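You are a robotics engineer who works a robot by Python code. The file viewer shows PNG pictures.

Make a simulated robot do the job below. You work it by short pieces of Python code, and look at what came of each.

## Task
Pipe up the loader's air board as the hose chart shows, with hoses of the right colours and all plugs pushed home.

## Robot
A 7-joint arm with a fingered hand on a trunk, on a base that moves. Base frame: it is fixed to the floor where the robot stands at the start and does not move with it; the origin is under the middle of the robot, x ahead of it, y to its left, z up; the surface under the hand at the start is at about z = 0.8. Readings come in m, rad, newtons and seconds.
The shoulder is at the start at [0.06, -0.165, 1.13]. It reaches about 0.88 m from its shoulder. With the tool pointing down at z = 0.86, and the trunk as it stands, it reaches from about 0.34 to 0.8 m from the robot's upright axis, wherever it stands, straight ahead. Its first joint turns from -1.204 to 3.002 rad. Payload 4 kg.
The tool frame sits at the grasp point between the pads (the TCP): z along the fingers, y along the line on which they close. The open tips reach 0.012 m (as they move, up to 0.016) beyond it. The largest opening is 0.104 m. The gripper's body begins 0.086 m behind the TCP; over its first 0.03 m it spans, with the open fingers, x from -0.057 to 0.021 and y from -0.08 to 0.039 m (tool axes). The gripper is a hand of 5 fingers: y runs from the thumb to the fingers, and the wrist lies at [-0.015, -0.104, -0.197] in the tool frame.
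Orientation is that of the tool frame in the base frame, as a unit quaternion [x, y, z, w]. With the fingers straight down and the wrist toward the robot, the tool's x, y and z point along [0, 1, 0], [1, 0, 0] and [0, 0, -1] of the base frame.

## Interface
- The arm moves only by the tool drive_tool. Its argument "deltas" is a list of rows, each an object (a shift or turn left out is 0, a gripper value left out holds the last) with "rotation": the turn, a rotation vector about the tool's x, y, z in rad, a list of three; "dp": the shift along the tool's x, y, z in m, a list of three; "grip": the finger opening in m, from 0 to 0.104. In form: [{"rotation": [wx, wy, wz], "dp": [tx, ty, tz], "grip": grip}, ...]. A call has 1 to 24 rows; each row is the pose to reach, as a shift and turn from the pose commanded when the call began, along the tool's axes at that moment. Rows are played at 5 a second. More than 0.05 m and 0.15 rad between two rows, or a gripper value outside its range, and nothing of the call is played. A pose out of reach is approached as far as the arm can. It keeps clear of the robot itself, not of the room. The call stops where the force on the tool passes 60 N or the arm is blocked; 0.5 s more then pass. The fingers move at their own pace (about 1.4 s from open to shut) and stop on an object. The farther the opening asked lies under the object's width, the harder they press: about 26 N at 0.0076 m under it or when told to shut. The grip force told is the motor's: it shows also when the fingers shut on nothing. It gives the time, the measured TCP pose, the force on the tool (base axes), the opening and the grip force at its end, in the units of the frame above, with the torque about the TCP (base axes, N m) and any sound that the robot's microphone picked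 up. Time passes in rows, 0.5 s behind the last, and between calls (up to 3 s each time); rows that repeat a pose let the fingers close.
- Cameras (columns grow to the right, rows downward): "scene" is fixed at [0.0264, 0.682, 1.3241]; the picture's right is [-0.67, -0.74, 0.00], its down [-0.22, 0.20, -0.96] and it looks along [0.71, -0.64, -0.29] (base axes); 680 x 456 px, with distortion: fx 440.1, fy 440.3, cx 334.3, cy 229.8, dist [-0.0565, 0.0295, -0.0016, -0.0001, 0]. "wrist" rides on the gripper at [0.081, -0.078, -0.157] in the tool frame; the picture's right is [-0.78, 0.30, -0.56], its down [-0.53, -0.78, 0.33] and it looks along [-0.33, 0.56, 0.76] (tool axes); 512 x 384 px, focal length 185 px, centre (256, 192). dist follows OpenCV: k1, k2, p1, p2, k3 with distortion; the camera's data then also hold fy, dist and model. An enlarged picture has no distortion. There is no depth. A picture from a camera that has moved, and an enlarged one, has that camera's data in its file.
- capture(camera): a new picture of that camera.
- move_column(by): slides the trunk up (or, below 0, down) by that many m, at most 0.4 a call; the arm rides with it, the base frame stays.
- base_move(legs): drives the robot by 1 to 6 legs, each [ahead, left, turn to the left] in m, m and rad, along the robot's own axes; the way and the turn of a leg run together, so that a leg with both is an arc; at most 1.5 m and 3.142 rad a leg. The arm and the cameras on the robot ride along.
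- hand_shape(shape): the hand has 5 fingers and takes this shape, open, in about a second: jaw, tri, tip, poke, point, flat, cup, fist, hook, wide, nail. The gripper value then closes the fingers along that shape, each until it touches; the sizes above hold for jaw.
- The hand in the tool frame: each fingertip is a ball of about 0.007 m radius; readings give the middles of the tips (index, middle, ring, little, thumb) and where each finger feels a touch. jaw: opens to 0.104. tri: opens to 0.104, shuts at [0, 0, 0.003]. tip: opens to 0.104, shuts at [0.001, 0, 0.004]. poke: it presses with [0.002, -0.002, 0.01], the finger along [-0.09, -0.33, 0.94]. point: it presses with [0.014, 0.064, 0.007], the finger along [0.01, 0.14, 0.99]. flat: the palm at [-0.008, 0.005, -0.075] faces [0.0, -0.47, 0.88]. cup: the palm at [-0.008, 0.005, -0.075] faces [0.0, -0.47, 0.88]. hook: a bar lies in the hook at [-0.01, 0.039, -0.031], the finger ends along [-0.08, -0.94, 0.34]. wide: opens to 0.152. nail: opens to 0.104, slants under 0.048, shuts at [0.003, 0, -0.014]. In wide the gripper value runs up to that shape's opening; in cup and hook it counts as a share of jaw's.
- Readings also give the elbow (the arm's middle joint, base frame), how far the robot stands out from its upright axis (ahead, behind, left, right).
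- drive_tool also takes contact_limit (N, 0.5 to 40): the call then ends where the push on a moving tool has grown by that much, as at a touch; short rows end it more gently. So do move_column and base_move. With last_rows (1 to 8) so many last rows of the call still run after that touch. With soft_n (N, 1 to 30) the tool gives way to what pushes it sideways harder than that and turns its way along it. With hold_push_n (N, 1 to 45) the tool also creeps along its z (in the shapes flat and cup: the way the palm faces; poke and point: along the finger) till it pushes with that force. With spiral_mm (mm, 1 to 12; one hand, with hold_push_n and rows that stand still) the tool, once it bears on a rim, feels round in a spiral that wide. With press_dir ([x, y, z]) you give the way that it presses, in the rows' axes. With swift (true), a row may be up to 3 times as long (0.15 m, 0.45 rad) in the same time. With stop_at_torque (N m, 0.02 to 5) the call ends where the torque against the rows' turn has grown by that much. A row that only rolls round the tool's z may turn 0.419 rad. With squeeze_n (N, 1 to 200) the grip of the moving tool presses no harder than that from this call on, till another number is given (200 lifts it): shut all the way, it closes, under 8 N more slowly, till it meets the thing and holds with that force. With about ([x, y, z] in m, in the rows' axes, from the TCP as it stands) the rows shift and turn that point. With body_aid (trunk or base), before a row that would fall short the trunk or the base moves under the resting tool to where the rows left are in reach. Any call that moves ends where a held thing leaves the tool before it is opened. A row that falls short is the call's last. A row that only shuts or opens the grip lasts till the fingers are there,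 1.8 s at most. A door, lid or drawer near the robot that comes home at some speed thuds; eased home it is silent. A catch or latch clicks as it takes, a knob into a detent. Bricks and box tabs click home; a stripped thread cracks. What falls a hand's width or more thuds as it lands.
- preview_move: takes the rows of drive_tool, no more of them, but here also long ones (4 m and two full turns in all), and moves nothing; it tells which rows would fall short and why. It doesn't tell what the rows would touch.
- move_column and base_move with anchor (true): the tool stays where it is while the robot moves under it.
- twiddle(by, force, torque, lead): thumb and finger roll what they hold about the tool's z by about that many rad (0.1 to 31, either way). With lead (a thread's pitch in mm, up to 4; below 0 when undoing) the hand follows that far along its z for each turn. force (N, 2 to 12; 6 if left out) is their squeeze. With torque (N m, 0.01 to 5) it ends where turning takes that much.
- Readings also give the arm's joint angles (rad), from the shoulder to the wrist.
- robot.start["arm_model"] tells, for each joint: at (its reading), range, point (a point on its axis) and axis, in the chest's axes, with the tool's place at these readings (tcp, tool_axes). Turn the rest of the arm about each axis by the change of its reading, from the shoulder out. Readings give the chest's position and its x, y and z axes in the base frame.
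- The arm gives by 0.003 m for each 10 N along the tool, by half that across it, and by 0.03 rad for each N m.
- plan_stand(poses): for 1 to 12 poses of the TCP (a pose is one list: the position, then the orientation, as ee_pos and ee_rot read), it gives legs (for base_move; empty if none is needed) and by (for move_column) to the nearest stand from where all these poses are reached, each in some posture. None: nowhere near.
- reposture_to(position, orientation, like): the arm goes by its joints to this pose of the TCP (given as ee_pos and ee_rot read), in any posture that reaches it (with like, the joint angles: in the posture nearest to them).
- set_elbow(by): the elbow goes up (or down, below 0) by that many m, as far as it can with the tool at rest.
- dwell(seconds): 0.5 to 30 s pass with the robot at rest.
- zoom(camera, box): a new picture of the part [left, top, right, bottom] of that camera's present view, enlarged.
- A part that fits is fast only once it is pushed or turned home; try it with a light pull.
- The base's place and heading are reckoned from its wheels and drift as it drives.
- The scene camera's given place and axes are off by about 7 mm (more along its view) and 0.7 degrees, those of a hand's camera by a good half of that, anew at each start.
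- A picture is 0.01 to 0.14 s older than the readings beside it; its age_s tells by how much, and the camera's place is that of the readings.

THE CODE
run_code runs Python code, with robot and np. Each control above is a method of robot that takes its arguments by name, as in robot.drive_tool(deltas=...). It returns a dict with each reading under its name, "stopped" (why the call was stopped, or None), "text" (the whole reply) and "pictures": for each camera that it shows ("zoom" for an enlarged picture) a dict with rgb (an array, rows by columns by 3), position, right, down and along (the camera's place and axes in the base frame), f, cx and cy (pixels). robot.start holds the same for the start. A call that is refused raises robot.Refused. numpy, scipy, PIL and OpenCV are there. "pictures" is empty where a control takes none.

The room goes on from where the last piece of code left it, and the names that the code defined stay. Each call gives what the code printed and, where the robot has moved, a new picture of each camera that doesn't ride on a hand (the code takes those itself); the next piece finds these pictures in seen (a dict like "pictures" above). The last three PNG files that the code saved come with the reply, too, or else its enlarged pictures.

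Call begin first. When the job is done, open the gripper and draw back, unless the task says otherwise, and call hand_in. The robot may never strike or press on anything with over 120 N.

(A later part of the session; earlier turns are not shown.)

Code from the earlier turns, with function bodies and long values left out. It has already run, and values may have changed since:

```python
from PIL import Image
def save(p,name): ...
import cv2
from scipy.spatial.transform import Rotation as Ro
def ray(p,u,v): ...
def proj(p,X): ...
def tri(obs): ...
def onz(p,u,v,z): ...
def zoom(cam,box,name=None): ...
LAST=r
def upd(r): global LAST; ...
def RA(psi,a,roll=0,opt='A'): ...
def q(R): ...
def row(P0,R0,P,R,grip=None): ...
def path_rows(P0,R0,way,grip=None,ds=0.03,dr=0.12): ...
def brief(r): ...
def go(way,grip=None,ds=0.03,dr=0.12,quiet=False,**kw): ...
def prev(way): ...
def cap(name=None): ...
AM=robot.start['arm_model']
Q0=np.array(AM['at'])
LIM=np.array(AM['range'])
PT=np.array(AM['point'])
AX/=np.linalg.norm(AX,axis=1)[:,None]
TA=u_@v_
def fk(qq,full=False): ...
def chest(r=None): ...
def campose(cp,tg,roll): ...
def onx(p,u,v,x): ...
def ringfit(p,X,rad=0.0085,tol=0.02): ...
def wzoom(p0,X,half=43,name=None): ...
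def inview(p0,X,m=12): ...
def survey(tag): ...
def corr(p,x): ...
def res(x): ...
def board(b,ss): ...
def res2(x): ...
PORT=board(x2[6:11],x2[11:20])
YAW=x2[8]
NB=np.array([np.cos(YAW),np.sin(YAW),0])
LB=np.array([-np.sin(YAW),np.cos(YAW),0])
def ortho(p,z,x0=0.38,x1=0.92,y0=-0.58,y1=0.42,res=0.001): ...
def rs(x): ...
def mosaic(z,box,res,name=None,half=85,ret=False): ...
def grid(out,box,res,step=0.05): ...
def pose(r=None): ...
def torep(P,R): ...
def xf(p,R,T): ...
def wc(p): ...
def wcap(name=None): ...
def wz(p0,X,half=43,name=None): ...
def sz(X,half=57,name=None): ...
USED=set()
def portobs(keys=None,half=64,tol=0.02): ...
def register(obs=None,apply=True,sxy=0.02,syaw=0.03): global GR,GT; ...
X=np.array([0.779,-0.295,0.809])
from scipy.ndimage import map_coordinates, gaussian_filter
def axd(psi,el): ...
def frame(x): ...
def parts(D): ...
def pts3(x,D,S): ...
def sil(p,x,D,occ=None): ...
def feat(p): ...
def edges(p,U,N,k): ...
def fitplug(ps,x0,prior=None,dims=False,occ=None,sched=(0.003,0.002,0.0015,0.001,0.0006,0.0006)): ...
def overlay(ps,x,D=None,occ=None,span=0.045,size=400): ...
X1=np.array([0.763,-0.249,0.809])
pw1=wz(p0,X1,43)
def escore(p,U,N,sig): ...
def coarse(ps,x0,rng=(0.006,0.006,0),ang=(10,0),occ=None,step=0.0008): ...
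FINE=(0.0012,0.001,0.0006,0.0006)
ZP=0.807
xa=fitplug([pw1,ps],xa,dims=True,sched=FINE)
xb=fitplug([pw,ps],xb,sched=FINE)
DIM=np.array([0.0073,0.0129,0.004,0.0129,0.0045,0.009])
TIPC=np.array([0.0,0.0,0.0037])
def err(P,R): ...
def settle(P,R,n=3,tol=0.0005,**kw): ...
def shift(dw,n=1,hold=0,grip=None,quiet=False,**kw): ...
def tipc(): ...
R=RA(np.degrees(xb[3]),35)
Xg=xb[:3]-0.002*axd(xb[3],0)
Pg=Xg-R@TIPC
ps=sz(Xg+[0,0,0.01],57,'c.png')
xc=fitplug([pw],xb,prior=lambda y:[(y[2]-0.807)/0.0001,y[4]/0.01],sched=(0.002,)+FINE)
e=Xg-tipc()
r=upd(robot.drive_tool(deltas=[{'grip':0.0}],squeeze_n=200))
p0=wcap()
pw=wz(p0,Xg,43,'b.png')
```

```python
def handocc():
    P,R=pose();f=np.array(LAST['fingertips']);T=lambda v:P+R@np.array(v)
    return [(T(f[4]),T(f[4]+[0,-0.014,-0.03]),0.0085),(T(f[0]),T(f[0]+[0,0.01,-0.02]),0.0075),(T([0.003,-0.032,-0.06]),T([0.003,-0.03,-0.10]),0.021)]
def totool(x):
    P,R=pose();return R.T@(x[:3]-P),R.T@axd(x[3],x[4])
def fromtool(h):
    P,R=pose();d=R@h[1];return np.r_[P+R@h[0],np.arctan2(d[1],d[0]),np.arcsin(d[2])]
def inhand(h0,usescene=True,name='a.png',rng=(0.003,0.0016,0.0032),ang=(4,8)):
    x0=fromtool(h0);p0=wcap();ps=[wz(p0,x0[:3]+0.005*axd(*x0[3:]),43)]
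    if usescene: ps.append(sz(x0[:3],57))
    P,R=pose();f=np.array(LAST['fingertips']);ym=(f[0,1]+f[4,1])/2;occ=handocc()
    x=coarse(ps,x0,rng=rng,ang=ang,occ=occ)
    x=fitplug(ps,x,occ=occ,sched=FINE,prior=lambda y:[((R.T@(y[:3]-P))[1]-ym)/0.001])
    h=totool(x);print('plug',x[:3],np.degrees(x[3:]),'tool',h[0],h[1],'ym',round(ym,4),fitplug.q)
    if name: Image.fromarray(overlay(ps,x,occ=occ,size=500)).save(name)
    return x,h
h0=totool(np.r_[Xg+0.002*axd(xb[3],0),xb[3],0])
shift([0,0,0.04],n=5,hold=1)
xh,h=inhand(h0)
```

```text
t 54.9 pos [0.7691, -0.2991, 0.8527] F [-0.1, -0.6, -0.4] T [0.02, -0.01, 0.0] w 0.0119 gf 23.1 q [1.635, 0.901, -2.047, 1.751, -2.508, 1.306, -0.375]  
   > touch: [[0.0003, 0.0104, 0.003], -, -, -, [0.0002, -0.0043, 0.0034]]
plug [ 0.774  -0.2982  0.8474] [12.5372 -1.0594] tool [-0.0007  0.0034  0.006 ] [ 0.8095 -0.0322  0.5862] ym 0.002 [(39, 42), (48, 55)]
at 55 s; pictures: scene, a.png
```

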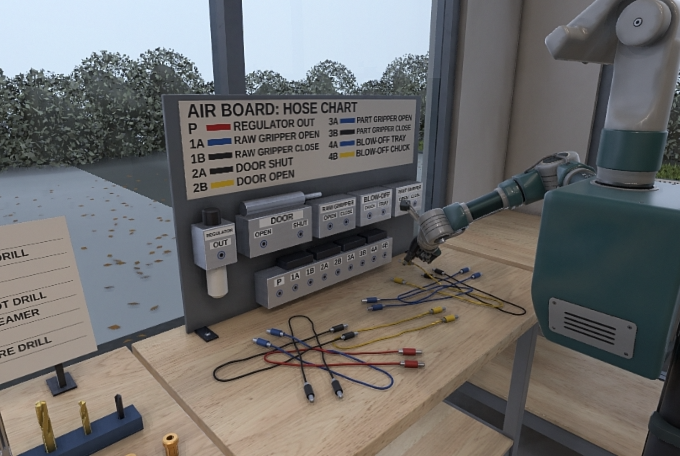

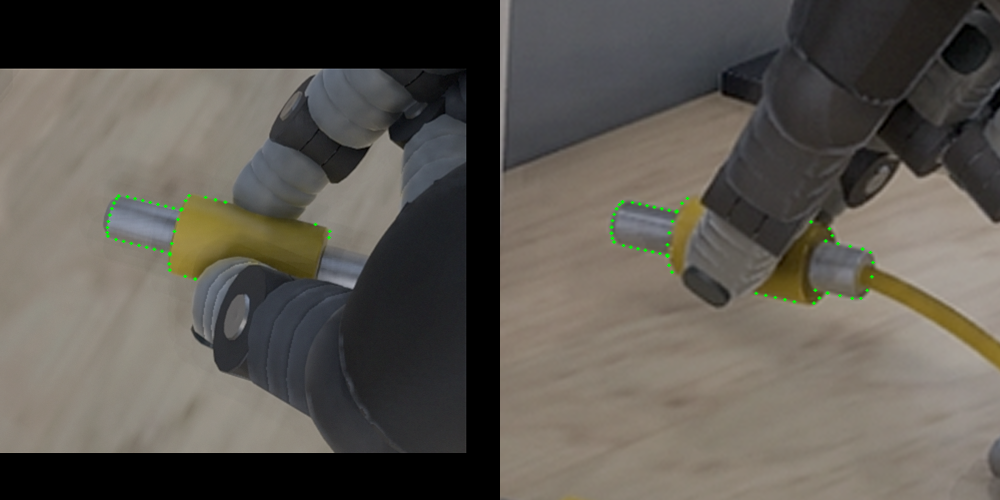

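```python
from scipy.optimize import minimize
def ringshift(p,k,rng=0.003):
    X=PORT[k];sc=p['f']/np.linalg.norm(X-p['position']);th=np.linspace(0,2*np.pi,72,endpoint=False)
    ring=lambda r_:proj(p,X+r_*(np.cos(th)[:,None]*LB+np.sin(th)[:,None]*np.array([0,0,1.])))-0.5
    L=np.log(p['rgb'].astype(float)+15);B=gaussian_filter(L[...,2]-L[...,0],0.8)
    Us=[ring(r_) for r_ in(0.008,0.0058,0.0102)]
    def S(s_):
        s_=np.atleast_2d(s_);v=[map_coordinates(B,[(U[None]+s_[:,None])[...,1],(U[None]+s_[:,None])[...,0]],order=1,mode='nearest') for U in Us]
        return np.clip(v[0]-np.maximum(v[1],v[2]),0,None).mean(1)
    g=np.arange(-rng*sc,rng*sc,1.0);G=np.array(np.meshgrid(g,g)).reshape(2,-1).T;s0=G[S(G).argmax()]
    o=minimize(lambda s_:-S(s_)[0],s0,method='Nelder-Mead',options=dict(initial_simplex=s0+np.array([[0,0],[1,0],[0,1]]),xatol=0.05))
    return o.x,-o.fun,sc
def lockport(p,k,others=True):
    c=[]
    for k2 in PORT:
        if k2 in USED or (k2!=k and not others) or np.linalg.norm(PORT[k2]-PORT[k])>0.115: continue
        u,v=proj(p,PORT[k2]);h,w=p['rgb'].shape[:2]
        if not(10<u<w-10 and 10<v<h-10): continue
        s_,sco,sc=ringshift(p,k2)
        if sco>0.1: c.append((k2,s_,sco,sc))
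    if not c: print('no ring');return p
    wt=np.array([(4 if a[0]==k else 1)*a[2]**2 for a in c]);s_=(np.array([a[1] for a in c])*wt[:,None]).sum(0)/wt.sum()
    print('  ring',[(a[0],np.round(a[1]/a[3]*1000,1).tolist(),round(float(a[2]),2)) for a in c])
    o=dict(p);sc=c[0][3];o['position']=p['position']-(p['right']*s_[0]+p['down']*s_[1])/sc
    return o
TIPL=0.0129+0.0129
def target(k,h,gap,R=None):
    R=pose()[1] if R is None else R
    d=R@h[1];ax=np.cross(d,NB);R2=Ro.from_rotvec(ax/np.linalg.norm(ax)*np.arcsin(np.linalg.norm(ax))).as_matrix()@R
    return PORT[k]-NB*(gap+TIPL)-R2@h[0],R2
def atport(k,h0,usescene=True,name='a.png',rng=(0.002,0.0016,0.0024),ang=(4,4)):
    x0=fromtool(h0);p0=wcap();mid=(x0[:3]+PORT[k])/2
    ps=[lockport(wz(p0,mid,48),k)]
    if usescene: ps.append(lockport(sz(mid,57),k))
    P,R=pose();f=np.array(LAST['fingertips']);ym=(f[0,1]+f[4,1])/2;occ=handocc()
    x=coarse(ps,x0,rng=rng,ang=ang,occ=occ)
    x=fitplug(ps,x,occ=occ,sched=FINE,prior=lambda y:[((R.T@(y[:3]-P))[1]-ym-0.001)/0.001])
    h=totool(x);tip=x[:3]+TIPL*axd(x[3],x[4])-PORT[k]
    off=np.array([tip@NB,tip@LB,tip[2]])
    print(k,'tip (in,left,up) mm',np.round(off*1000,1),'yaw,el',np.round(np.degrees([x[3]-YAW,x[4]]),1),'tool',h[0],h[1],'ym',round(ym,4),fitplug.q)
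    if name: Image.fromarray(overlay(ps,x,occ=occ,size=500,span=0.055)).save(name)
    return x,h,off
P,R=target('4B',h,0.007,RA(np.degrees(YAW),35));print(P,prev([(P,R)]))
go([(P,R)],ds=0.01);settle(P,R)
xh,h,off=atport('4B',h)
```

```text
[ 0.8158 -0.2859  0.8572] every row is in reach
t 56.8 pos [0.8155, -0.2909, 0.8586] F [0.5, -0.1, -0.3] T [-0.01, 0.0, -0.03] w 0.0119 gf 22.6 q [1.592, 0.716, -1.984, 1.51, -2.407, 1.408, -0.304]  
   > touch: [[0.0002, 0.0093, 0.0025], -, -, -, [0.0001, -0.0039, 0.0031]]
settle 2 [-0.0005 -0.0003 -0.0002] [-0.0029  0.0016 -0.0056]
  ring [('4B', [2.1, 0.9], 0.37)]
  ring [('3B', [0.1, 0.1], 0.5), ('4A', [0.1, 0.1], 0.46), ('4B', [0.0, 0.0], 0.3)]
4B tip (in,left,up) mm [-7.  -0.5 -0.3] yaw,el [0.3 0.2] tool [-0.0013  0.0045  0.0062] [ 0.8108 -0.0326  0.5845] ym 0.002 [(34, 41), (39, 46)]
at 59 s; pictures: scene, a.png
```

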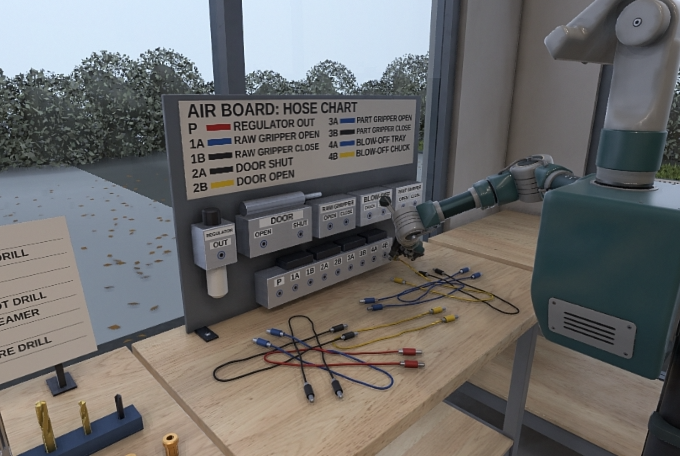

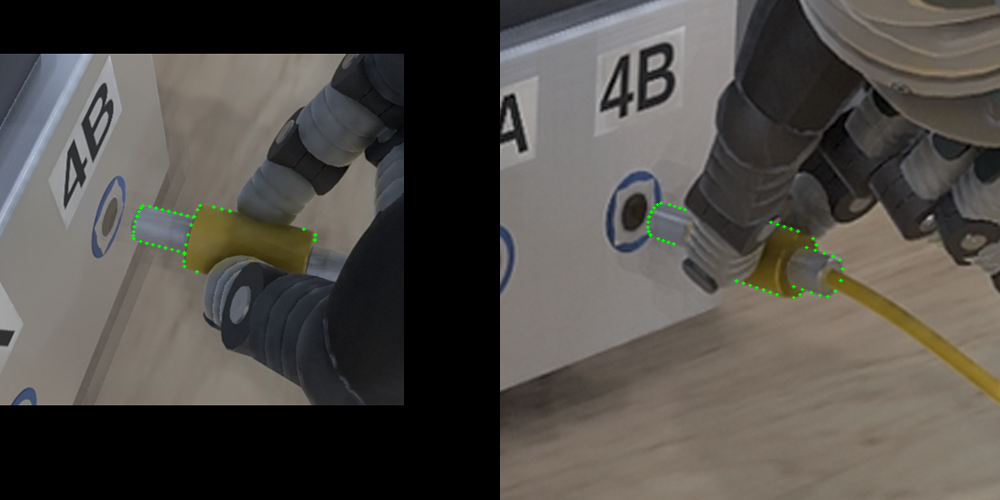

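```python
Pb=pose()[0]
shift(NB*0.004+LB*0.0005+[0,0,0.0003],n=2,hold=1)
shift(NB*0.016,n=12,contact_limit=6)
print('moved',(pose()[0]-Pb))
xh,h,off=atport('4B',h)
```

```text
t 59.2 pos [0.819, -0.2885, 0.8572] F [-0.7, -0.4, 0.3] T [-0.03, -0.02, -0.01] w 0.0119 gf 23.1 q [1.59, 0.709, -1.981, 1.492, -2.402, 1.396, -0.318]  
   > touch: [[-0.0002, 0.0097, 0.0027], -, -, -, [-0.0015, -0.0048, 0.0022]]
t 62.2 pos [0.8286, -0.2892, 0.8575] F [-3.0, -0.8, 0.4] T [0.02, -0.01, -0.01] w 0.0114 gf 25.8 q [1.585, 0.689, -1.976, 1.447, -2.395, 1.381, -0.337] STOP stopped in row 12: the force on the tool changed by as much as was asked; the commanded pose now lies on the row's line, as far along as the tool got
   > touch: [[0.0003, 0.0082, 0.0029], -, -, -, [0.0004, -0.0036, 0.0034]]
   > stopped in row 12: the force on the tool changed by as much as was asked; the commanded pose now lies on the row's line, as far along as the tool got
moved [0.0138 0.0002 0.0001]
  ring [('4B', [0.5, 0.7], 0.17)]
  ring [('3B', [0.2, 0.1], 0.49), ('4A', [0.2, 0.1], 0.41), ('4B', [-0.2, 0.2], 0.14)]
4B tip (in,left,up) mm [ 6.7 -0.4 -1.5] yaw,el [-1. -1.] tool [-0.002   0.0037  0.0068] [ 0.7987 -0.0094  0.6017] ym 0.0021 [(28, 38), (33, 50)]
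at 63 s; pictures: scene, a.png
```

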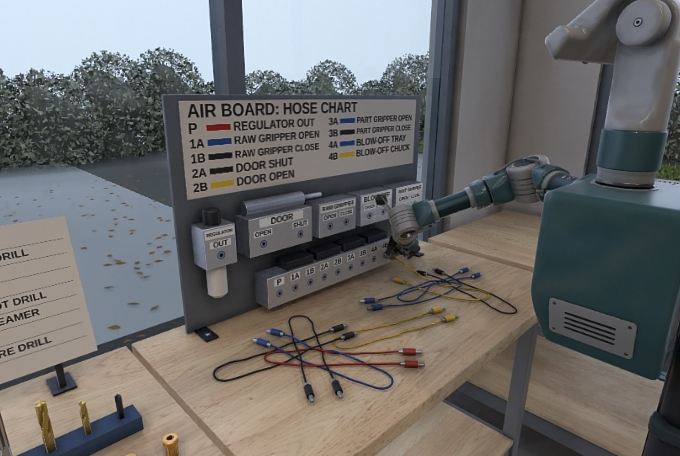

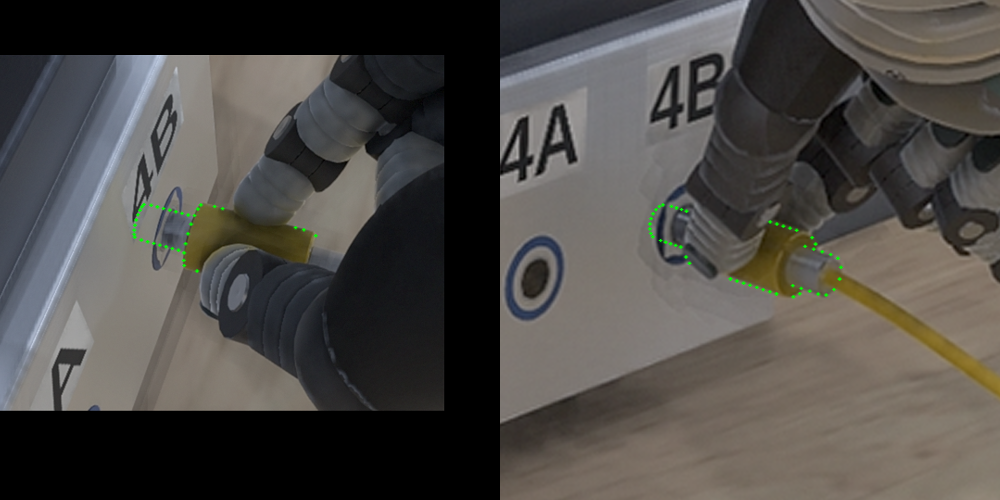

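```python
_sil=sil
def sil(p,x,D,occ=None):
    S,U,N=_sil(p,x,D,occ)
    if len(S)==0: return S,U,N
    ok=(pts3(x,D,S)-PORT['P'])@NB<-0.0003
    return S[ok],U[ok],N[ok]
Pb=pose()[0]
shift(NB*0.012,n=12,contact_limit=18)
print('moved',(pose()[0]-Pb),LAST['fingertips'])
xh,h,off=atport('4B',h,rng=(0.004,0.0016,0.0016),ang=(0,0))
```

```text
t 65.2 pos [0.8365, -0.289, 0.8585] F [-15.4, 0.7, 4.1] T [0.03, 0.06, -0.12] w 0.0108 gf 26.1 q [1.576, 0.66, -1.969, 1.389, -2.381, 1.367, -0.361]  
   > touch: [[-0.0001, 0.0084, 0.0033], -, -, -, [-0.0022, -0.0039, 0.0037]]
   > heard: snap
moved [0.0079 0.0002 0.001 ] [[0.0006, 0.0116, 0.0034], [-0.0075, -0.0028, -0.0588], [-0.0255, -0.004, -0.0648], [-0.0376, -0.0052, -0.0694], [-0.0011, -0.0087, 0.0027]]
no ring
  ring [('3B', [0.1, 0.2], 0.51), ('4A', [0.1, 0.1], 0.4)]
4B tip (in,left,up) mm [14.1 -0.8 -0.4] yaw,el [0.8 0.9] tool [-0.0027  0.0048  0.0071] [ 0.8206 -0.0482  0.5694] ym 0.0014 [(5, 6), (24, 30)]
at 65 s; pictures: scene, a.png
```

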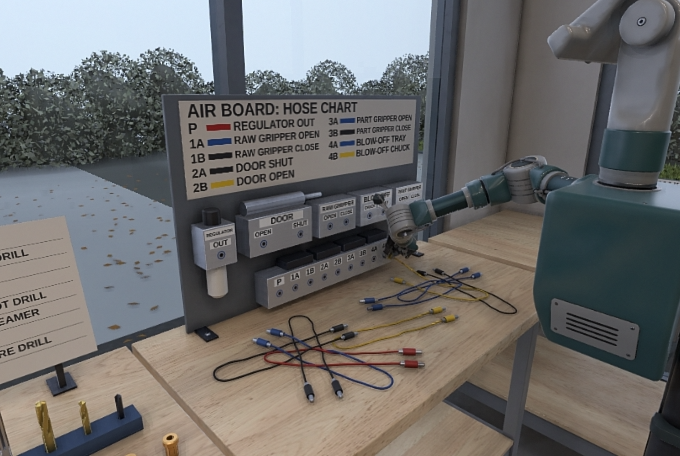

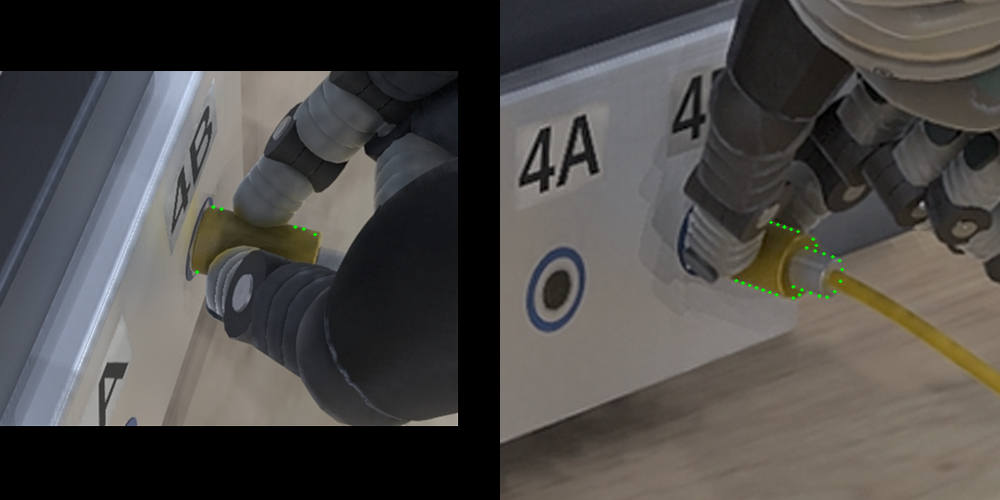

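```python
shift(-NB*0.003,n=2,hold=2)
Pb=pose()[0]
shift(-NB*0.003,n=6,contact_limit=3); print(pose()[0]-Pb)
shift(NB*0.0005,n=1,hold=0,grip=0.03)
shift([0,0,0],n=1,hold=0,grip=0.03)
shift(-NB*0.02+[0,0,0.035],n=4)
USED.add('4B')
p0=wcap('a.png');pw=wz(p0,PORT['4B']-NB*0.015,43);ps=sz(PORT['4B']-NB*0.015,57)
x0=np.r_[PORT['4B']-NB*0.013,YAW,0]
x=fitplug([lockport(ps,'4A')],coarse([lockport(ps,'4A')],x0,rng=(0.003,0,0),ang=(0,0)),sched=FINE,prior=lambda y:[(y[:3]-PORT['4B'])@LB/0.0001]);print(x,(x[:3]-PORT['4B'])@NB,fitplug.q)
Image.fromarray(overlay([pw,ps],x,size=500)).save('b.png')
```

```text
t 66.1 pos [0.8351, -0.2882, 0.8582] F [-11.1, -0.71, 2.66] T [-0.02, 0.06, -0.03] w 0.0109 gf 25.9 q [1.578, 0.665, -1.97, 1.4, -2.384, 1.37, -0.358]  
   > touch: [[0.0007, 0.0081, 0.0037], -, -, -, [-0.0002, -0.0031, 0.0046]]
t 67.5 pos [0.8348, -0.2894, 0.858] F [-5.4, -0.5, 1.9] T [-0.03, 0.04, -0.01] w 0.0106 gf 26.4 q [1.58, 0.672, -1.97, 1.414, -2.389, 1.372, -0.353]  
   > touch: [[-0.0002, 0.0082, 0.0036], -, -, -, [-0.0001, -0.0028, 0.0046]]
[-0.0003 -0.0012 -0.0002]
t 69.8 pos [0.8368, -0.2892, 0.8572] F [0.4, 0.9, 0.0] T [-0.01, 0.01, 0.0] w 0.0323 gf 0.0 q [1.578, 0.672, -1.97, 1.412, -2.391, 1.368, -0.351]  
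t 70.3 pos [0.8368, -0.2893, 0.8573] F [-0.43, 0.01, -0.17] T [-0.02, 0.01, -0.02] w 0.0314 gf 0.1 q [1.578, 0.672, -1.97, 1.412, -2.391, 1.368, -0.351]  
t 71.6 pos [0.8161, -0.2887, 0.8919] F [0.1, 0.1, -0.5] T [0.04, -0.05, 0.01] w 0.0314 gf 0.1 q [1.646, 0.735, -1.955, 1.539, -2.372, 1.445, -0.36]  
  ring [('3A', [0.1, 0.1], 0.55), ('3B', [0.1, 0.1], 0.53), ('4A', [0.1, 0.1], 0.49)]
  ring [('3A', [0.1, 0.1], 0.55), ('3B', [0.1, 0.1], 0.53), ('4A', [0.1, 0.1], 0.49)]
[ 0.8383 -0.2889  0.8517 -0.0624 -0.029 ] -0.013288859593287756 [(39, 41)]
at 72 s; pictures: scene, a.png, b.png
```

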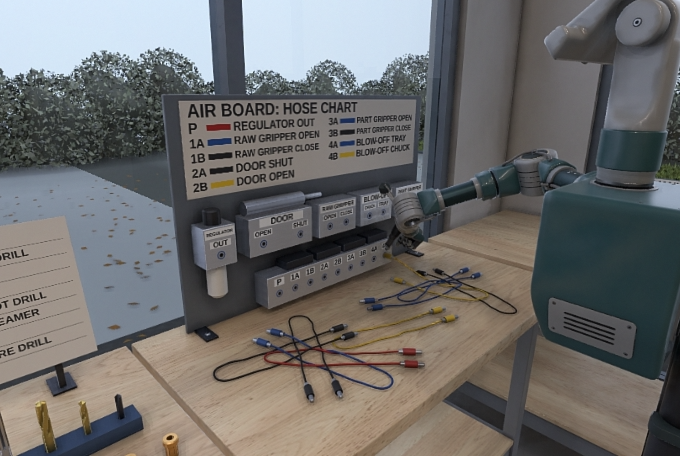

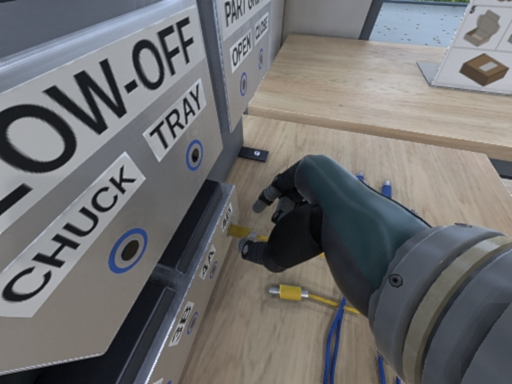

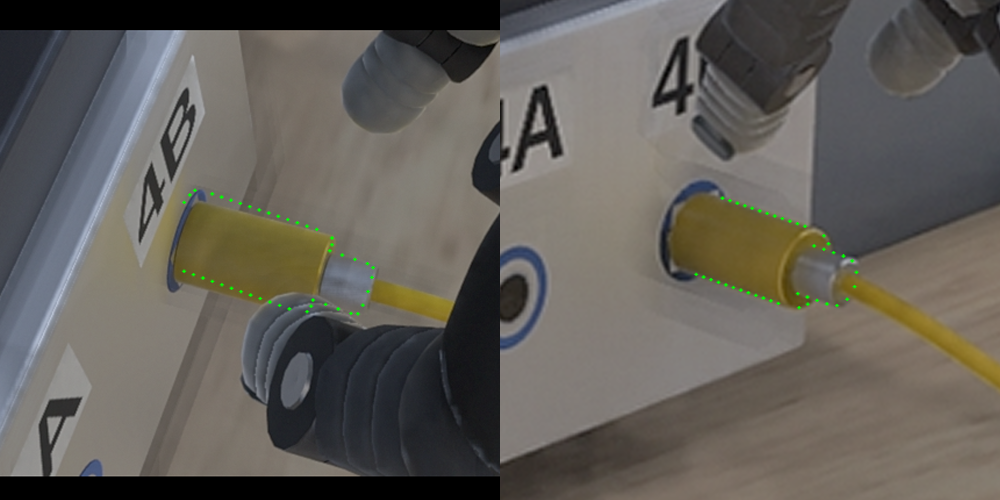

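```python
go([([0.74,-0.30,0.97],RA(0,35)),([0.62,-0.42,1.02],RA(50,15))])
mosaic(0.807,(0.38,0.86,-0.56,0.0),0.0006,'a.png')
def rotm(a,t):
    K=np.array([[0,-a[2],a[1]],[a[2],0,-a[0]],[-a[1],a[0],0]]);return np.eye(3)+np.sin(t)*K+(1-np.cos(t))*K@K
def fk(qq,full=False):
    R=np.eye(3);t=np.zeros(3);ax=[];pt=[]
    for i in range(7):
        ax.append(R@AX[i]);pt.append(R@PT[i]+t)
        Ri=rotm(AX[i],qq[i]-Q0[i]); t=R@(PT[i]-Ri@PT[i])+t;R=R@Ri
    P=R@np.array(AM['tcp'])+t
    if full: return P,R@TA,np.array(ax),np.array(pt)
    return P,R@TA
MID=LIM.mean(1);HALF=(LIM[:,1]-LIM[:,0])/2
def ik(P,R,q0,it=60):
    qq=np.array(q0,float)
    for i in range(it):
        p,r_,ax,pt=fk(qq,True);e=np.r_[P-p,0.3*cv2.Rodrigues(R@r_.T)[0].ravel()]
        J=np.vstack([np.cross(ax,p-pt).T,0.3*ax.T]);Ji=J.T@np.linalg.inv(J@J.T+1e-4*np.eye(6))
        m=np.minimum(qq-LIM[:,0],LIM[:,1]-qq);g=-np.sign(qq-MID)*np.exp(-m/0.2)*0.3*(i<it-12)
        dq=Ji@e+(np.eye(7)-Ji@J)@g;dq*=min(1,0.4/np.abs(dq).max());qq=np.clip(qq+dq,LIM[:,0],LIM[:,1])
    p,r_,ax,pt=fk(qq,True)
    return qq,np.linalg.norm(P-p)+0.3*np.linalg.norm(cv2.Rodrigues(R@r_.T)[0]),np.minimum(qq-LIM[:,0],LIM[:,1]-qq).min(),pt
rng_=np.random.default_rng(0)
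def solve(P,R,base,n=4):
    bx,by,yaw,cz=base;C=rotm([0,0,1],yaw);c=np.array([bx+0.005,by,cz]);best=None
    for q0 in ([1.9,0.6,-1.9,1.6,-2.0,1.4,-0.3],[2.1,0.7,-1.2,1.4,-1.6,1.8,-2.4],[1.9,0.6,-1.5,1.2,-1.5,1.6,1.8],[1.5,0.6,-1.2,1.4,1.5,-1.5,0.5])[:n]:
        qq,e,m,pt=ik(C.T@(P-c),C.T@R,q0)
        if e<0.002 and(best is None or m>best[1]): best=(qq,m,c+C@pt[3],c+C@pt[5])
    return best
for nm,X,psi in [('blueR',[0.675,-0.46],-94),('blkA',[0.68,0.065],-97),('yelA',[0.578,-0.175],-107),('red',[0.49,0.035],-137),('blkB',[0.53,0.24],157)]:
    P=np.r_[X,0.81];R=RA(psi,35);out=[]
    for dy in(-0.1,0.1,0.3,0.45):
        for cz in(1.13,1.3):
            b=solve(P,R,(0.13,X[1]+dy,0,cz),3)
            if b: out.append((round(b[1],2),round(X[1]+dy,2),cz,np.round(b[0],2),np.round(b[2],2),np.round(b[3],2)))
    print(nm);[print('  ',*o) for o in sorted(out,key=lambda o:-o[0])[:4]]
```

```text
t 74.4 pos [0.6183, -0.4246, 1.0208] F [0.5, -0.2, -0.7] T [0.01, -0.01, 0.01] w 0.0314 gf 0.1 q [2.056, 1.607, -1.806, 1.998, -1.958, 1.302, -1.951]  
code26:21: RuntimeWarning: divide by zero encountered in scalar divide
  dq=Ji@e+(np.eye(7)-Ji@J)@g;dq*=min(1,0.4/np.abs(dq).max());qq=np.clip(qq+dq,LIM[:,0],LIM[:,1])
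blueR
   0.13 -0.01 1.13 [ 1.47  0.52 -2.18  0.61 -1.5   1.87  0.32] [ 0.49 -0.33  1.09] [ 0.79 -0.34  0.96]
   0.11 -0.16 1.13 [ 1.55  0.35 -2.26  0.84 -1.25  1.9   0.66] [ 0.52 -0.43  1.11] [ 0.79 -0.34  0.96]
   0.01 -0.36 1.13 [ 1.48 -0.07 -2.26  0.58 -1.04  2.    0.83] [ 0.53 -0.48  1.09] [ 0.79 -0.34  0.96]
blkA
   0.1 0.52 1.13 [ 1.42  0.45 -2.15  0.43 -1.5   1.91  0.26] [0.5  0.22 1.07] [0.8  0.18 0.96]
   0.08 0.36 1.13 [ 1.52  0.32 -2.26  0.74 -1.22  1.92  0.64] [0.52 0.11 1.1 ] [0.8  0.18 0.96]
yelA
   0.3 0.12 1.3 [ 1.17  0.42 -2.06  0.8  -1.34  1.71  0.89] [ 0.48 -0.16  1.17] [ 0.71 -0.09  0.96]
   0.3 0.28 1.3 [ 1.08  0.51 -1.96  0.44 -1.51  1.71  0.49] [ 0.46 -0.04  1.15] [ 0.71 -0.09  0.96]
   0.24 -0.07 1.3 [ 1.14  0.03 -2.05  0.63 -1.21  1.77  1.12] [ 0.5  -0.23  1.15] [ 0.71 -0.09  0.96]
   0.22 -0.07 1.13 [ 1.58  0.21 -2.17  1.19 -0.89  1.78  1.34] [ 0.53 -0.29  1.12] [ 0.71 -0.09  0.96]
red
   0.51 0.14 1.3 [ 1.1   0.41 -1.88  1.15 -1.1   1.5   1.66] [ 0.47 -0.15  1.15] [0.65 0.04 0.96]
   0.48 -0.07 1.13 [ 1.37  0.08 -1.81  1.24 -0.84  1.52  2.08] [ 0.53 -0.23  1.06] [0.65 0.04 0.96]
   0.46 0.14 1.13 [ 1.48  0.57 -1.95  1.57 -0.87  1.55  1.87] [ 0.49 -0.19  1.1 ] [0.65 0.04 0.96]
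   0.42 0.33 1.3 [ 1.12  0.72 -1.94  1.09 -1.14  1.59  1.3 ] [ 0.43 -0.04  1.18] [0.65 0.04 0.96]
blkB
   0.8 0.34 1.3 [ 0.87  0.81 -1.55  1.36 -0.92  0.92  2.2 ] [ 0.38 -0.05  1.14] [0.6  0.09 0.96]
   0.72 0.54 1.3 [ 0.89  0.95 -1.59  0.96 -0.69  1.28  1.75] [0.36 0.11 1.17] [0.6  0.09 0.96]
   0.64 0.54 1.13 [ 1.19  1.25 -1.58  1.42 -0.75  1.37  2.09] [0.31 0.06 1.08] [0.6  0.09 0.96]
   0.49 0.34 1.13 [ 1.26  1.03 -1.68  1.76 -0.88  0.96  2.51] [ 0.38 -0.1   1.07] [0.6  0.09 0.96]
at 74 s; pictures: scene, a.png
```

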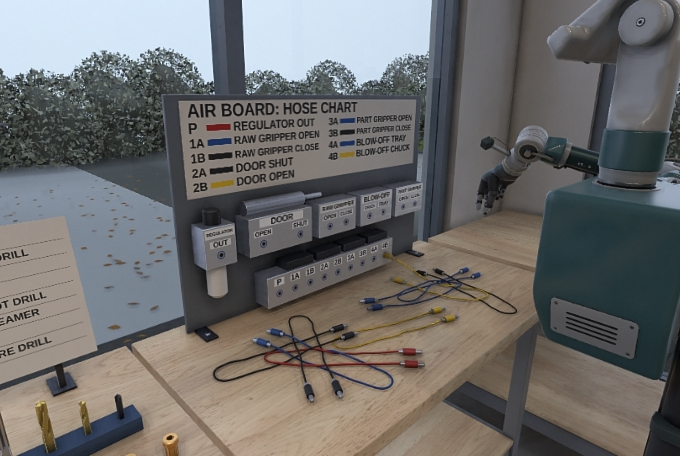

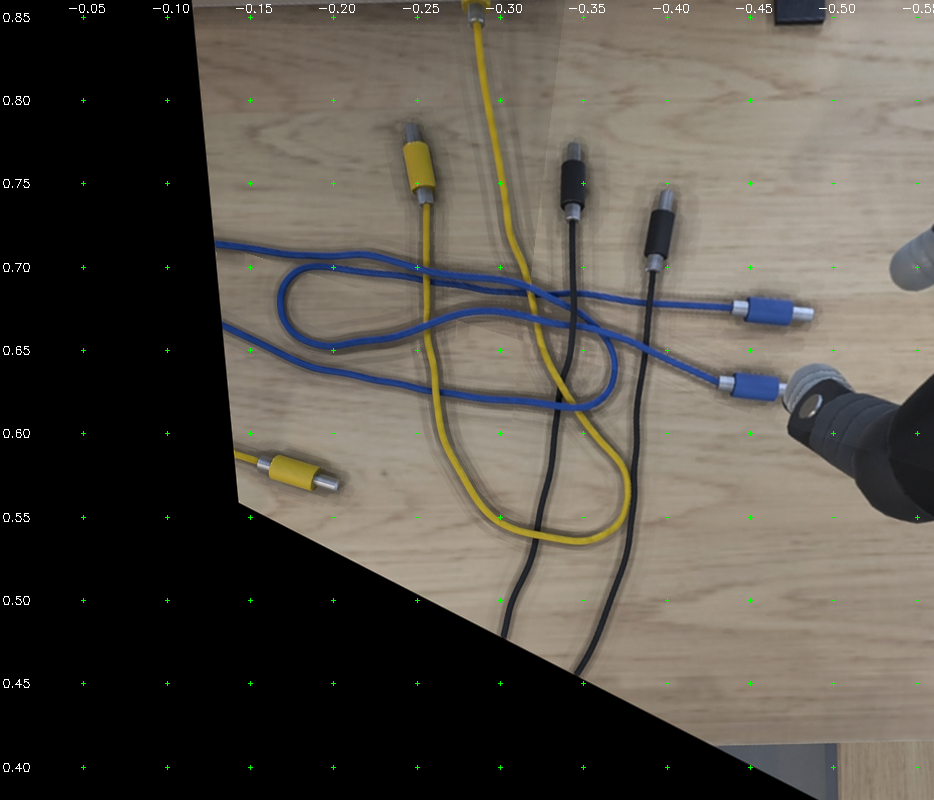

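```python
SPH=[([0.081,-0.078,-0.157],0.022,'cam'),([-0.015,-0.104,-0.197],0.058,'wrist'),([-0.015,-0.06,-0.14],0.042,'cuff'),([-0.015,-0.01,-0.10],0.04,'palm'),([0.005,0.025,-0.07],0.018,'mcp'),([-0.04,0.025,-0.075],0.018,'mcp4'),([0.003,-0.035,-0.07],0.02,'thenar'),([0,0.035,-0.035],0.011,'pip'),([-0.04,0.018,-0.042],0.01,'pip4')]
def clear(P,R):
    best=(9,'')
    for v,r_,n in SPH:
        X=P+R@np.array(v);s_=-(X-PORT['P'])@NB;l=(X-PORT['P'])@LB
        dy=max(0,l-0.2,-0.59-l)
        c=[(np.linalg.norm([max(s_,0) if dy>0 or X[2]>1.06 else s_,max(0,X[2]-1.06),dy]),'face'),(np.hypot(s_+0.05,dy),'plate'),(X[2]-0.80,'table')]
        for k in USED:
            t=np.clip(s_,0,0.045);c.append((np.linalg.norm(X-(PORT[k]-NB*t))-0.008,k))
        for d,m in c:
            if d-r_<best[0]: best=(round(float(d-r_),4),n+'-'+m)
    return best
def pclear(way):
    P0,R0=pose();return min(clear(P,R) for P,R in path_rows(P0,R0,way))
def safego(way,minc=0.006,**kw):
    t=prev(way);c=pclear(way)
    if not t.startswith('every') or c[0]<minc: print('NOT GOING',c,t);return None
    print('clear',c);return go(way,**kw)
def locate(x0,scene=True,name='a.png',rng=(0.01,0.01,0),ang=(12,0),zfree=False):
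    p0=wcap();ps=[wz(p0,x0[:3],43)]
    if scene: ps.append(sz(x0[:3],57))
    occ=handocc();x=coarse(ps,x0,rng=rng,ang=ang,occ=occ)
    x=fitplug(ps,x,occ=occ,sched=FINE,prior=None if zfree else (lambda y:[(y[2]-0.807)/0.0003,y[4]/0.02]))
    print('plug',x[:3],np.degrees(x[3:]),fitplug.q)
    if name: Image.fromarray(overlay(ps,x,occ=occ,size=500,span=0.06)).save(name)
    return x
def gpose(x,a=35,back=0.002):
    R=RA(np.degrees(x[3]),a);return x[:3]-back*axd(x[3],0)-R@TIPC,R
x=locate(np.r_[0.628,-0.453,0.807,np.radians(-92),0],scene=False)
P,R=gpose(x)
W=[([0.60,-0.42,1.0],RA(0,30)),([0.60,-0.44,0.95],RA(-50,35)),(P+[0,0,0.07],R),(P+[0,0,0.03],R)]
print(prev(W),pclear(W),prev(W+[(P,R)]))
```

```text
plug [ 0.6297 -0.4486  0.8069] [-96.2914   0.79  ] [(50, 53)]
every row is in reach (0.0414, 'pip4-table') every row is in reach
at 74 s; pictures: scene, a.png
```

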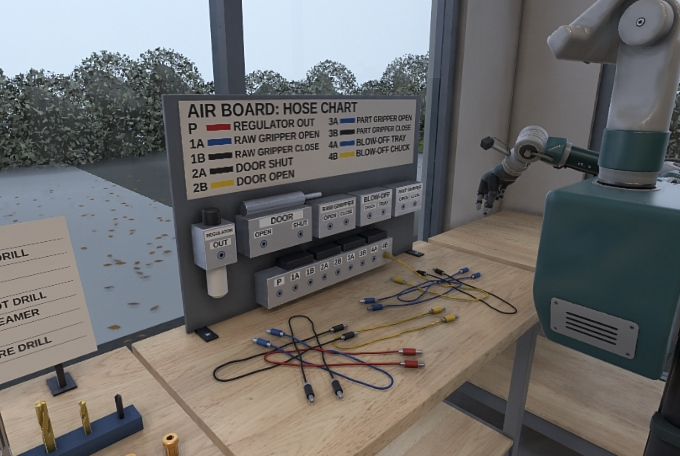

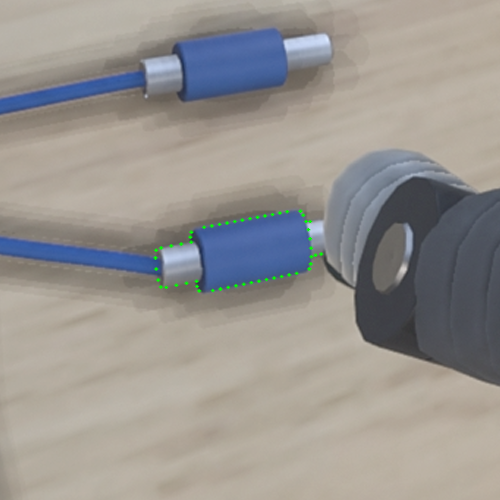

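```python
W[-1]=(P+[0,0,0.02],R)
safego(W,grip=0.03); settle(P+[0,0,0.02],R,n=2,tol=0.001)
x=locate(x,scene=False,rng=(0.005,0.005,0),ang=(4,0))
print(tipc()-x[:3]); zoom('scene',[380,160,600,308],'b.png')
```

```text
clear (0.0314, 'pip4-table')
t 80.4 pos [0.6299, -0.4489, 0.8311] F [0.5, 0.4, 0.2] T [0.01, -0.04, 0.0] w 0.0314 gf 0.2 q [1.543, 0.726, -2.08, 1.018, -1.546, 1.937, 0.567]  
settle 1 [-0.      0.0013 -0.0002] [-0.0068  0.008  -0.002 ]
plug [ 0.6285 -0.4481  0.807 ] [-96.1687  -0.034 ] [(49, 53)]
[0.0015 0.0003 0.0201]
at 81 s; pictures: scene, a.png, b.png
```

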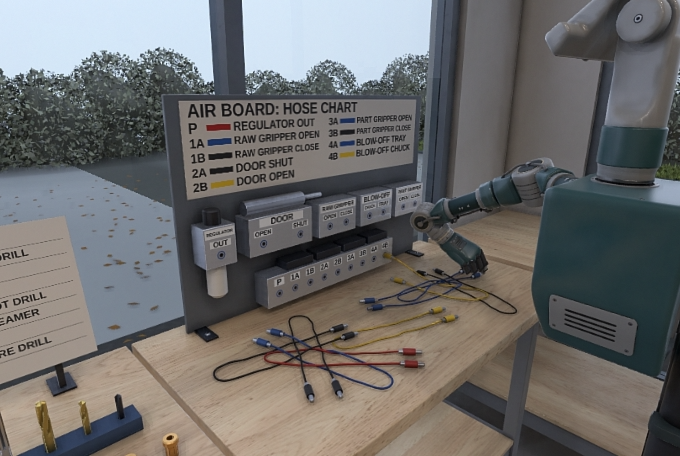

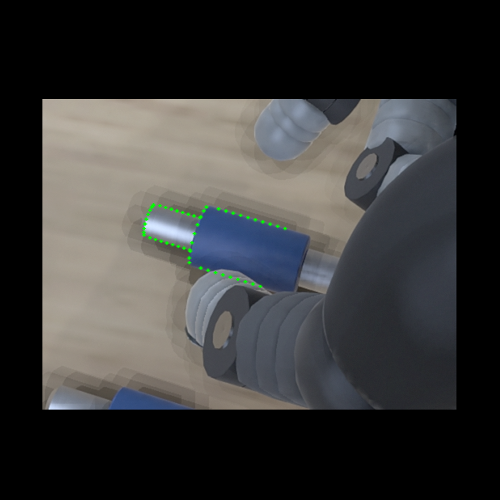

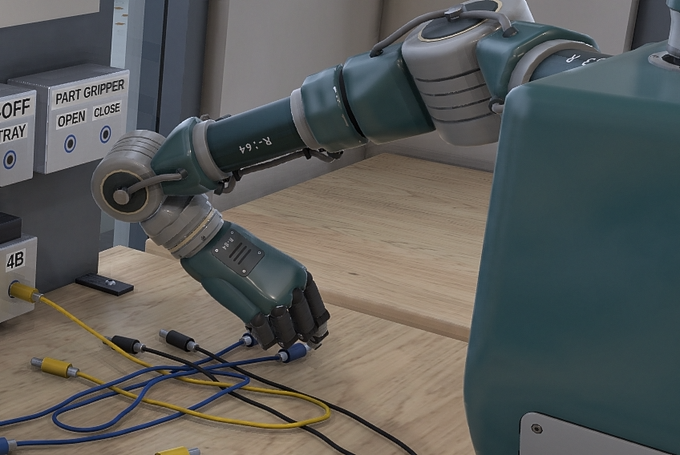

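```python
def descend(x,back=0.002):
    Xg=x[:3]-back*axd(x[3],0)
    e=Xg+[0,0,0.009]-tipc(); r=shift(e,n=3,hold=1,quiet=True,contact_limit=3)
    e=Xg+[0,0,-0.0015]-tipc(); r=shift(e,n=6,quiet=True,contact_limit=2.5)
    e=tipc()-Xg; d=axd(x[3],0); print('tip-target along,left,up',np.round(1000*np.array([e@d,e@np.cross([0,0,1],d),e[2]]),1),LAST['ft_force'],LAST.get('touch'))
    return e
def close_lift(x,dz=0.04,scene=False):
    r=upd(robot.drive_tool(deltas=[{'grip':0.0}],squeeze_n=200)); brief(r)
    h0=list(totool(x));f=np.array(r['fingertips']);h0[0][1]=(f[0,1]+f[4,1])/2+0.001
    shift([0,0,dz],n=5,hold=1)
    return inhand(h0,usescene=scene,rng=(0.003,0.0016,0.0024) if scene else (0.004,0.0016,0.0),ang=(4,8) if scene else (4,0))
e=descend(x)
if abs(e[2])<0.0035: xh,h=close_lift(x)
```

```text
t 84.0 pos [0.6261, -0.4462, 0.8116] F [-0.4, -0.8, 1.7] T [0.03, -0.03, -0.01] w 0.0283 gf 0.0 q [1.506, 0.719, -2.075, 1.005, -1.548, 1.902, 0.571] STOP stopped in row 6: the force on the tool changed by as much as was asked; the commanded pose now lies on the row's line, as far along as the tool got
   > touch: [-, -, -, -, [-0.0043, -0.0253, 0.012]]
   > stopped in row 6: the force on the tool changed by as much as was asked; the commanded pose now lies on the row's line, as far along as the tool got
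tip-target along,left,up [-1.3 -1.4  1.6] [-0.4, -0.8, 1.7] [None, None, None, None, [-0.0043, -0.0253, 0.012]]
t 85.2 pos [0.626, -0.4463, 0.8112] F [0.14, 0.05, 1.22] T [0.01, -0.02, -0.03] w 0.0113 gf 13.1 q [1.506, 0.719, -2.075, 1.004, -1.548, 1.902, 0.569]  
   > touch: [[0.0012, 0.0056, 0.0045], -, -, -, [0.0001, -0.0079, 0.0032]]
t 86.5 pos [0.6269, -0.4455, 0.8532] F [0.1, -0.1, -0.9] T [-0.01, 0.0, 0.01] w 0.0106 gf 11.7 q [1.585, 0.756, -2.065, 1.075, -1.546, 1.974, 0.583]  
   > touch: [[0.0006, 0.0068, 0.0041], -, -, -, [0.0006, -0.0075, 0.0024]]
plug [ 0.6265 -0.4483  0.8455] [-94.2708   0.745 ] tool [0.001  0.0014 0.0101] [ 0.8309 -0.0338  0.5554] ym -0.0006 [(44, 46)]
at 87 s; pictures: scene, a.png
```

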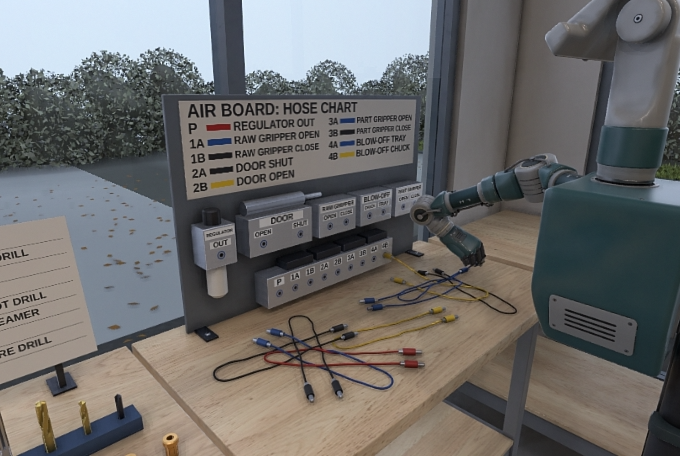

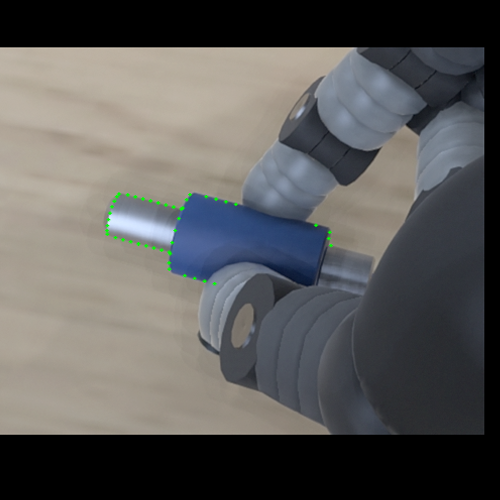

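```python
print(LAST['fingertips'])
xh,h=inhand(h,usescene=True)
r=upd(robot.drive_tool(deltas=[{'grip':0.0},{'grip':0.0},{'grip':0.0}],squeeze_n=25)); brief(r);print(r['fingertips'])
```

```text
[[0.0021, 0.0109, 0.0044], [-0.008, -0.0016, -0.0584], [-0.025, -0.0046, -0.0647], [-0.0376, -0.006, -0.0712], [-0.0005, -0.0121, 0.002]]
plug [ 0.6275 -0.4478  0.8476] [-95.5484  -1.4436] tool [0.0018 0.0003 0.008 ] [ 0.8096 -0.0113  0.5869] ym -0.0006 [(41, 44), (14, 39)]
t 87.4 pos [0.6269, -0.4456, 0.8531] F [-0.08, 0.18, -0.17] T [-0.02, 0.01, -0.02] w 0.0106 gf 11.3 q [1.585, 0.756, -2.065, 1.075, -1.546, 1.974, 0.583]  
   > touch: [[0.0006, 0.0071, 0.0043], -, -, -, [0.0001, -0.0069, 0.0033]]
[[0.0021, 0.0109, 0.0044], [-0.008, -0.0016, -0.0584], [-0.025, -0.0046, -0.0647], [-0.0376, -0.006, -0.0712], [-0.0005, -0.0121, 0.002]]
at 87 s; pictures: scene, a.png
```

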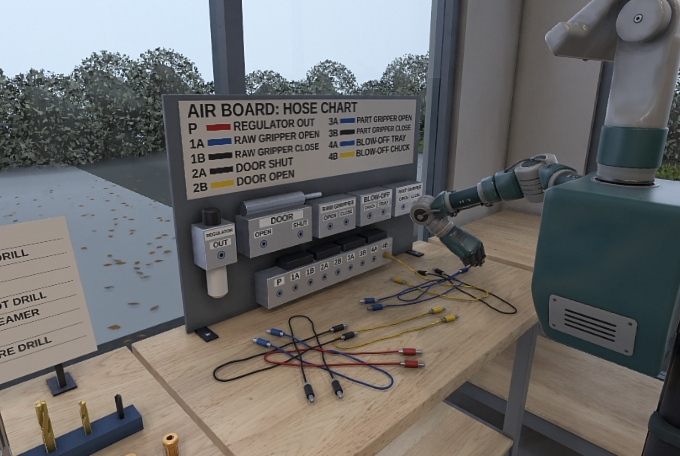

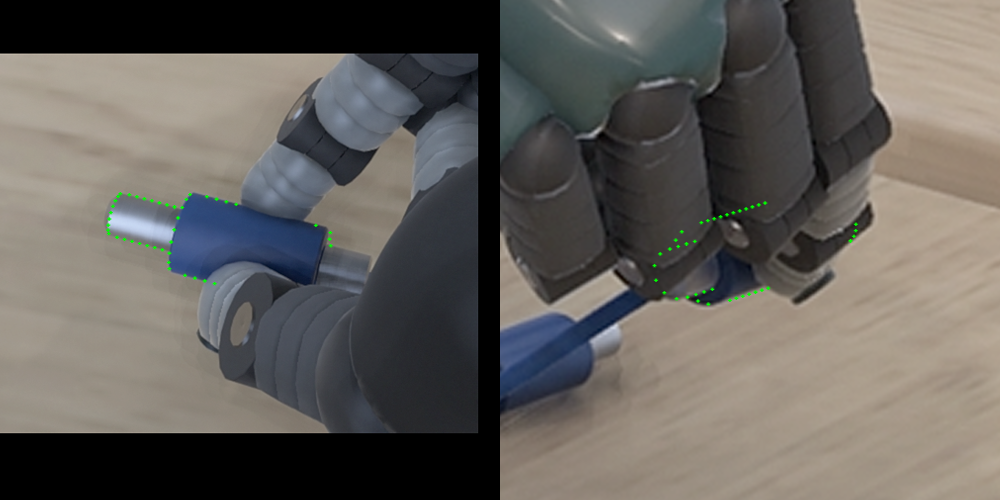

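```python
R1=RA(np.degrees(YAW),35)
P,R=target('4A',h,0.007,R1)
W=[([0.63,-0.42,0.88],RA(-70,35)),([0.70,-0.30,0.89],RA(-10,35)),(P-NB*0.04+[0,0,0.01],R)]
r=safego(W,contact_limit=6)
if r and not r['stopped']:
    xh,h=inhand(h,name='b.png')
    P,R=target('4A',h,0.007,R1); safego([(P,R)],ds=0.01,contact_limit=5); settle(P,R,n=2)
    xh,h,off=atport('4A',h)
```

```text
clear (0.0529, 'pip-4B')
t 98.6 pos [0.7708, -0.245, 0.8647] F [-0.2, -0.5, 0.0] T [0.01, 0.05, 0.01] w 0.0107 gf 11.5 q [1.763, 0.646, -2.21, 1.709, -2.292, 1.445, -0.099]  
   > touch: [[0.0016, 0.0066, 0.0042], -, -, -, [0.0005, -0.0067, 0.0031]]
plug [ 0.7746 -0.241   0.8612] [1.7325 0.629 ] tool [-0.0001 -0.0002  0.0043] [ 0.82   -0.0196  0.572 ] ym 0.0001 [(40, 48), (45, 51)]
clear (0.0183, 'pip-4B')
t 102.0 pos [0.8139, -0.2456, 0.8572] F [-0.3, -0.1, 0.0] T [-0.03, 0.01, 0.02] w 0.0106 gf 11.2 q [1.714, 0.572, -2.182, 1.51, -2.257, 1.367, -0.19]  
   > touch: [[0.0, 0.0073, 0.0039], -, -, -, [-0.0001, -0.007, 0.0048]]
settle 1 [-0.0004  0.0003 -0.0011] [ 0.0049  0.0003 -0.0053]
  ring [('4A', [0.4, 2.0], 0.39)]
  ring [('3A', [0.2, 0.1], 0.51), ('3B', [0.2, 0.1], 0.46), ('4A', [0.1, 0.0], 0.4)]
4A tip (in,left,up) mm [-5.  -1.7 -2.2] yaw,el [1.2 0.4] tool [-0.0007  0.0017  0.0081] [ 0.8235 -0.0357  0.5661] ym 0.0001 [(40, 42), (42, 46)]
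at 104 s; pictures: scene, b.png, a.png
```

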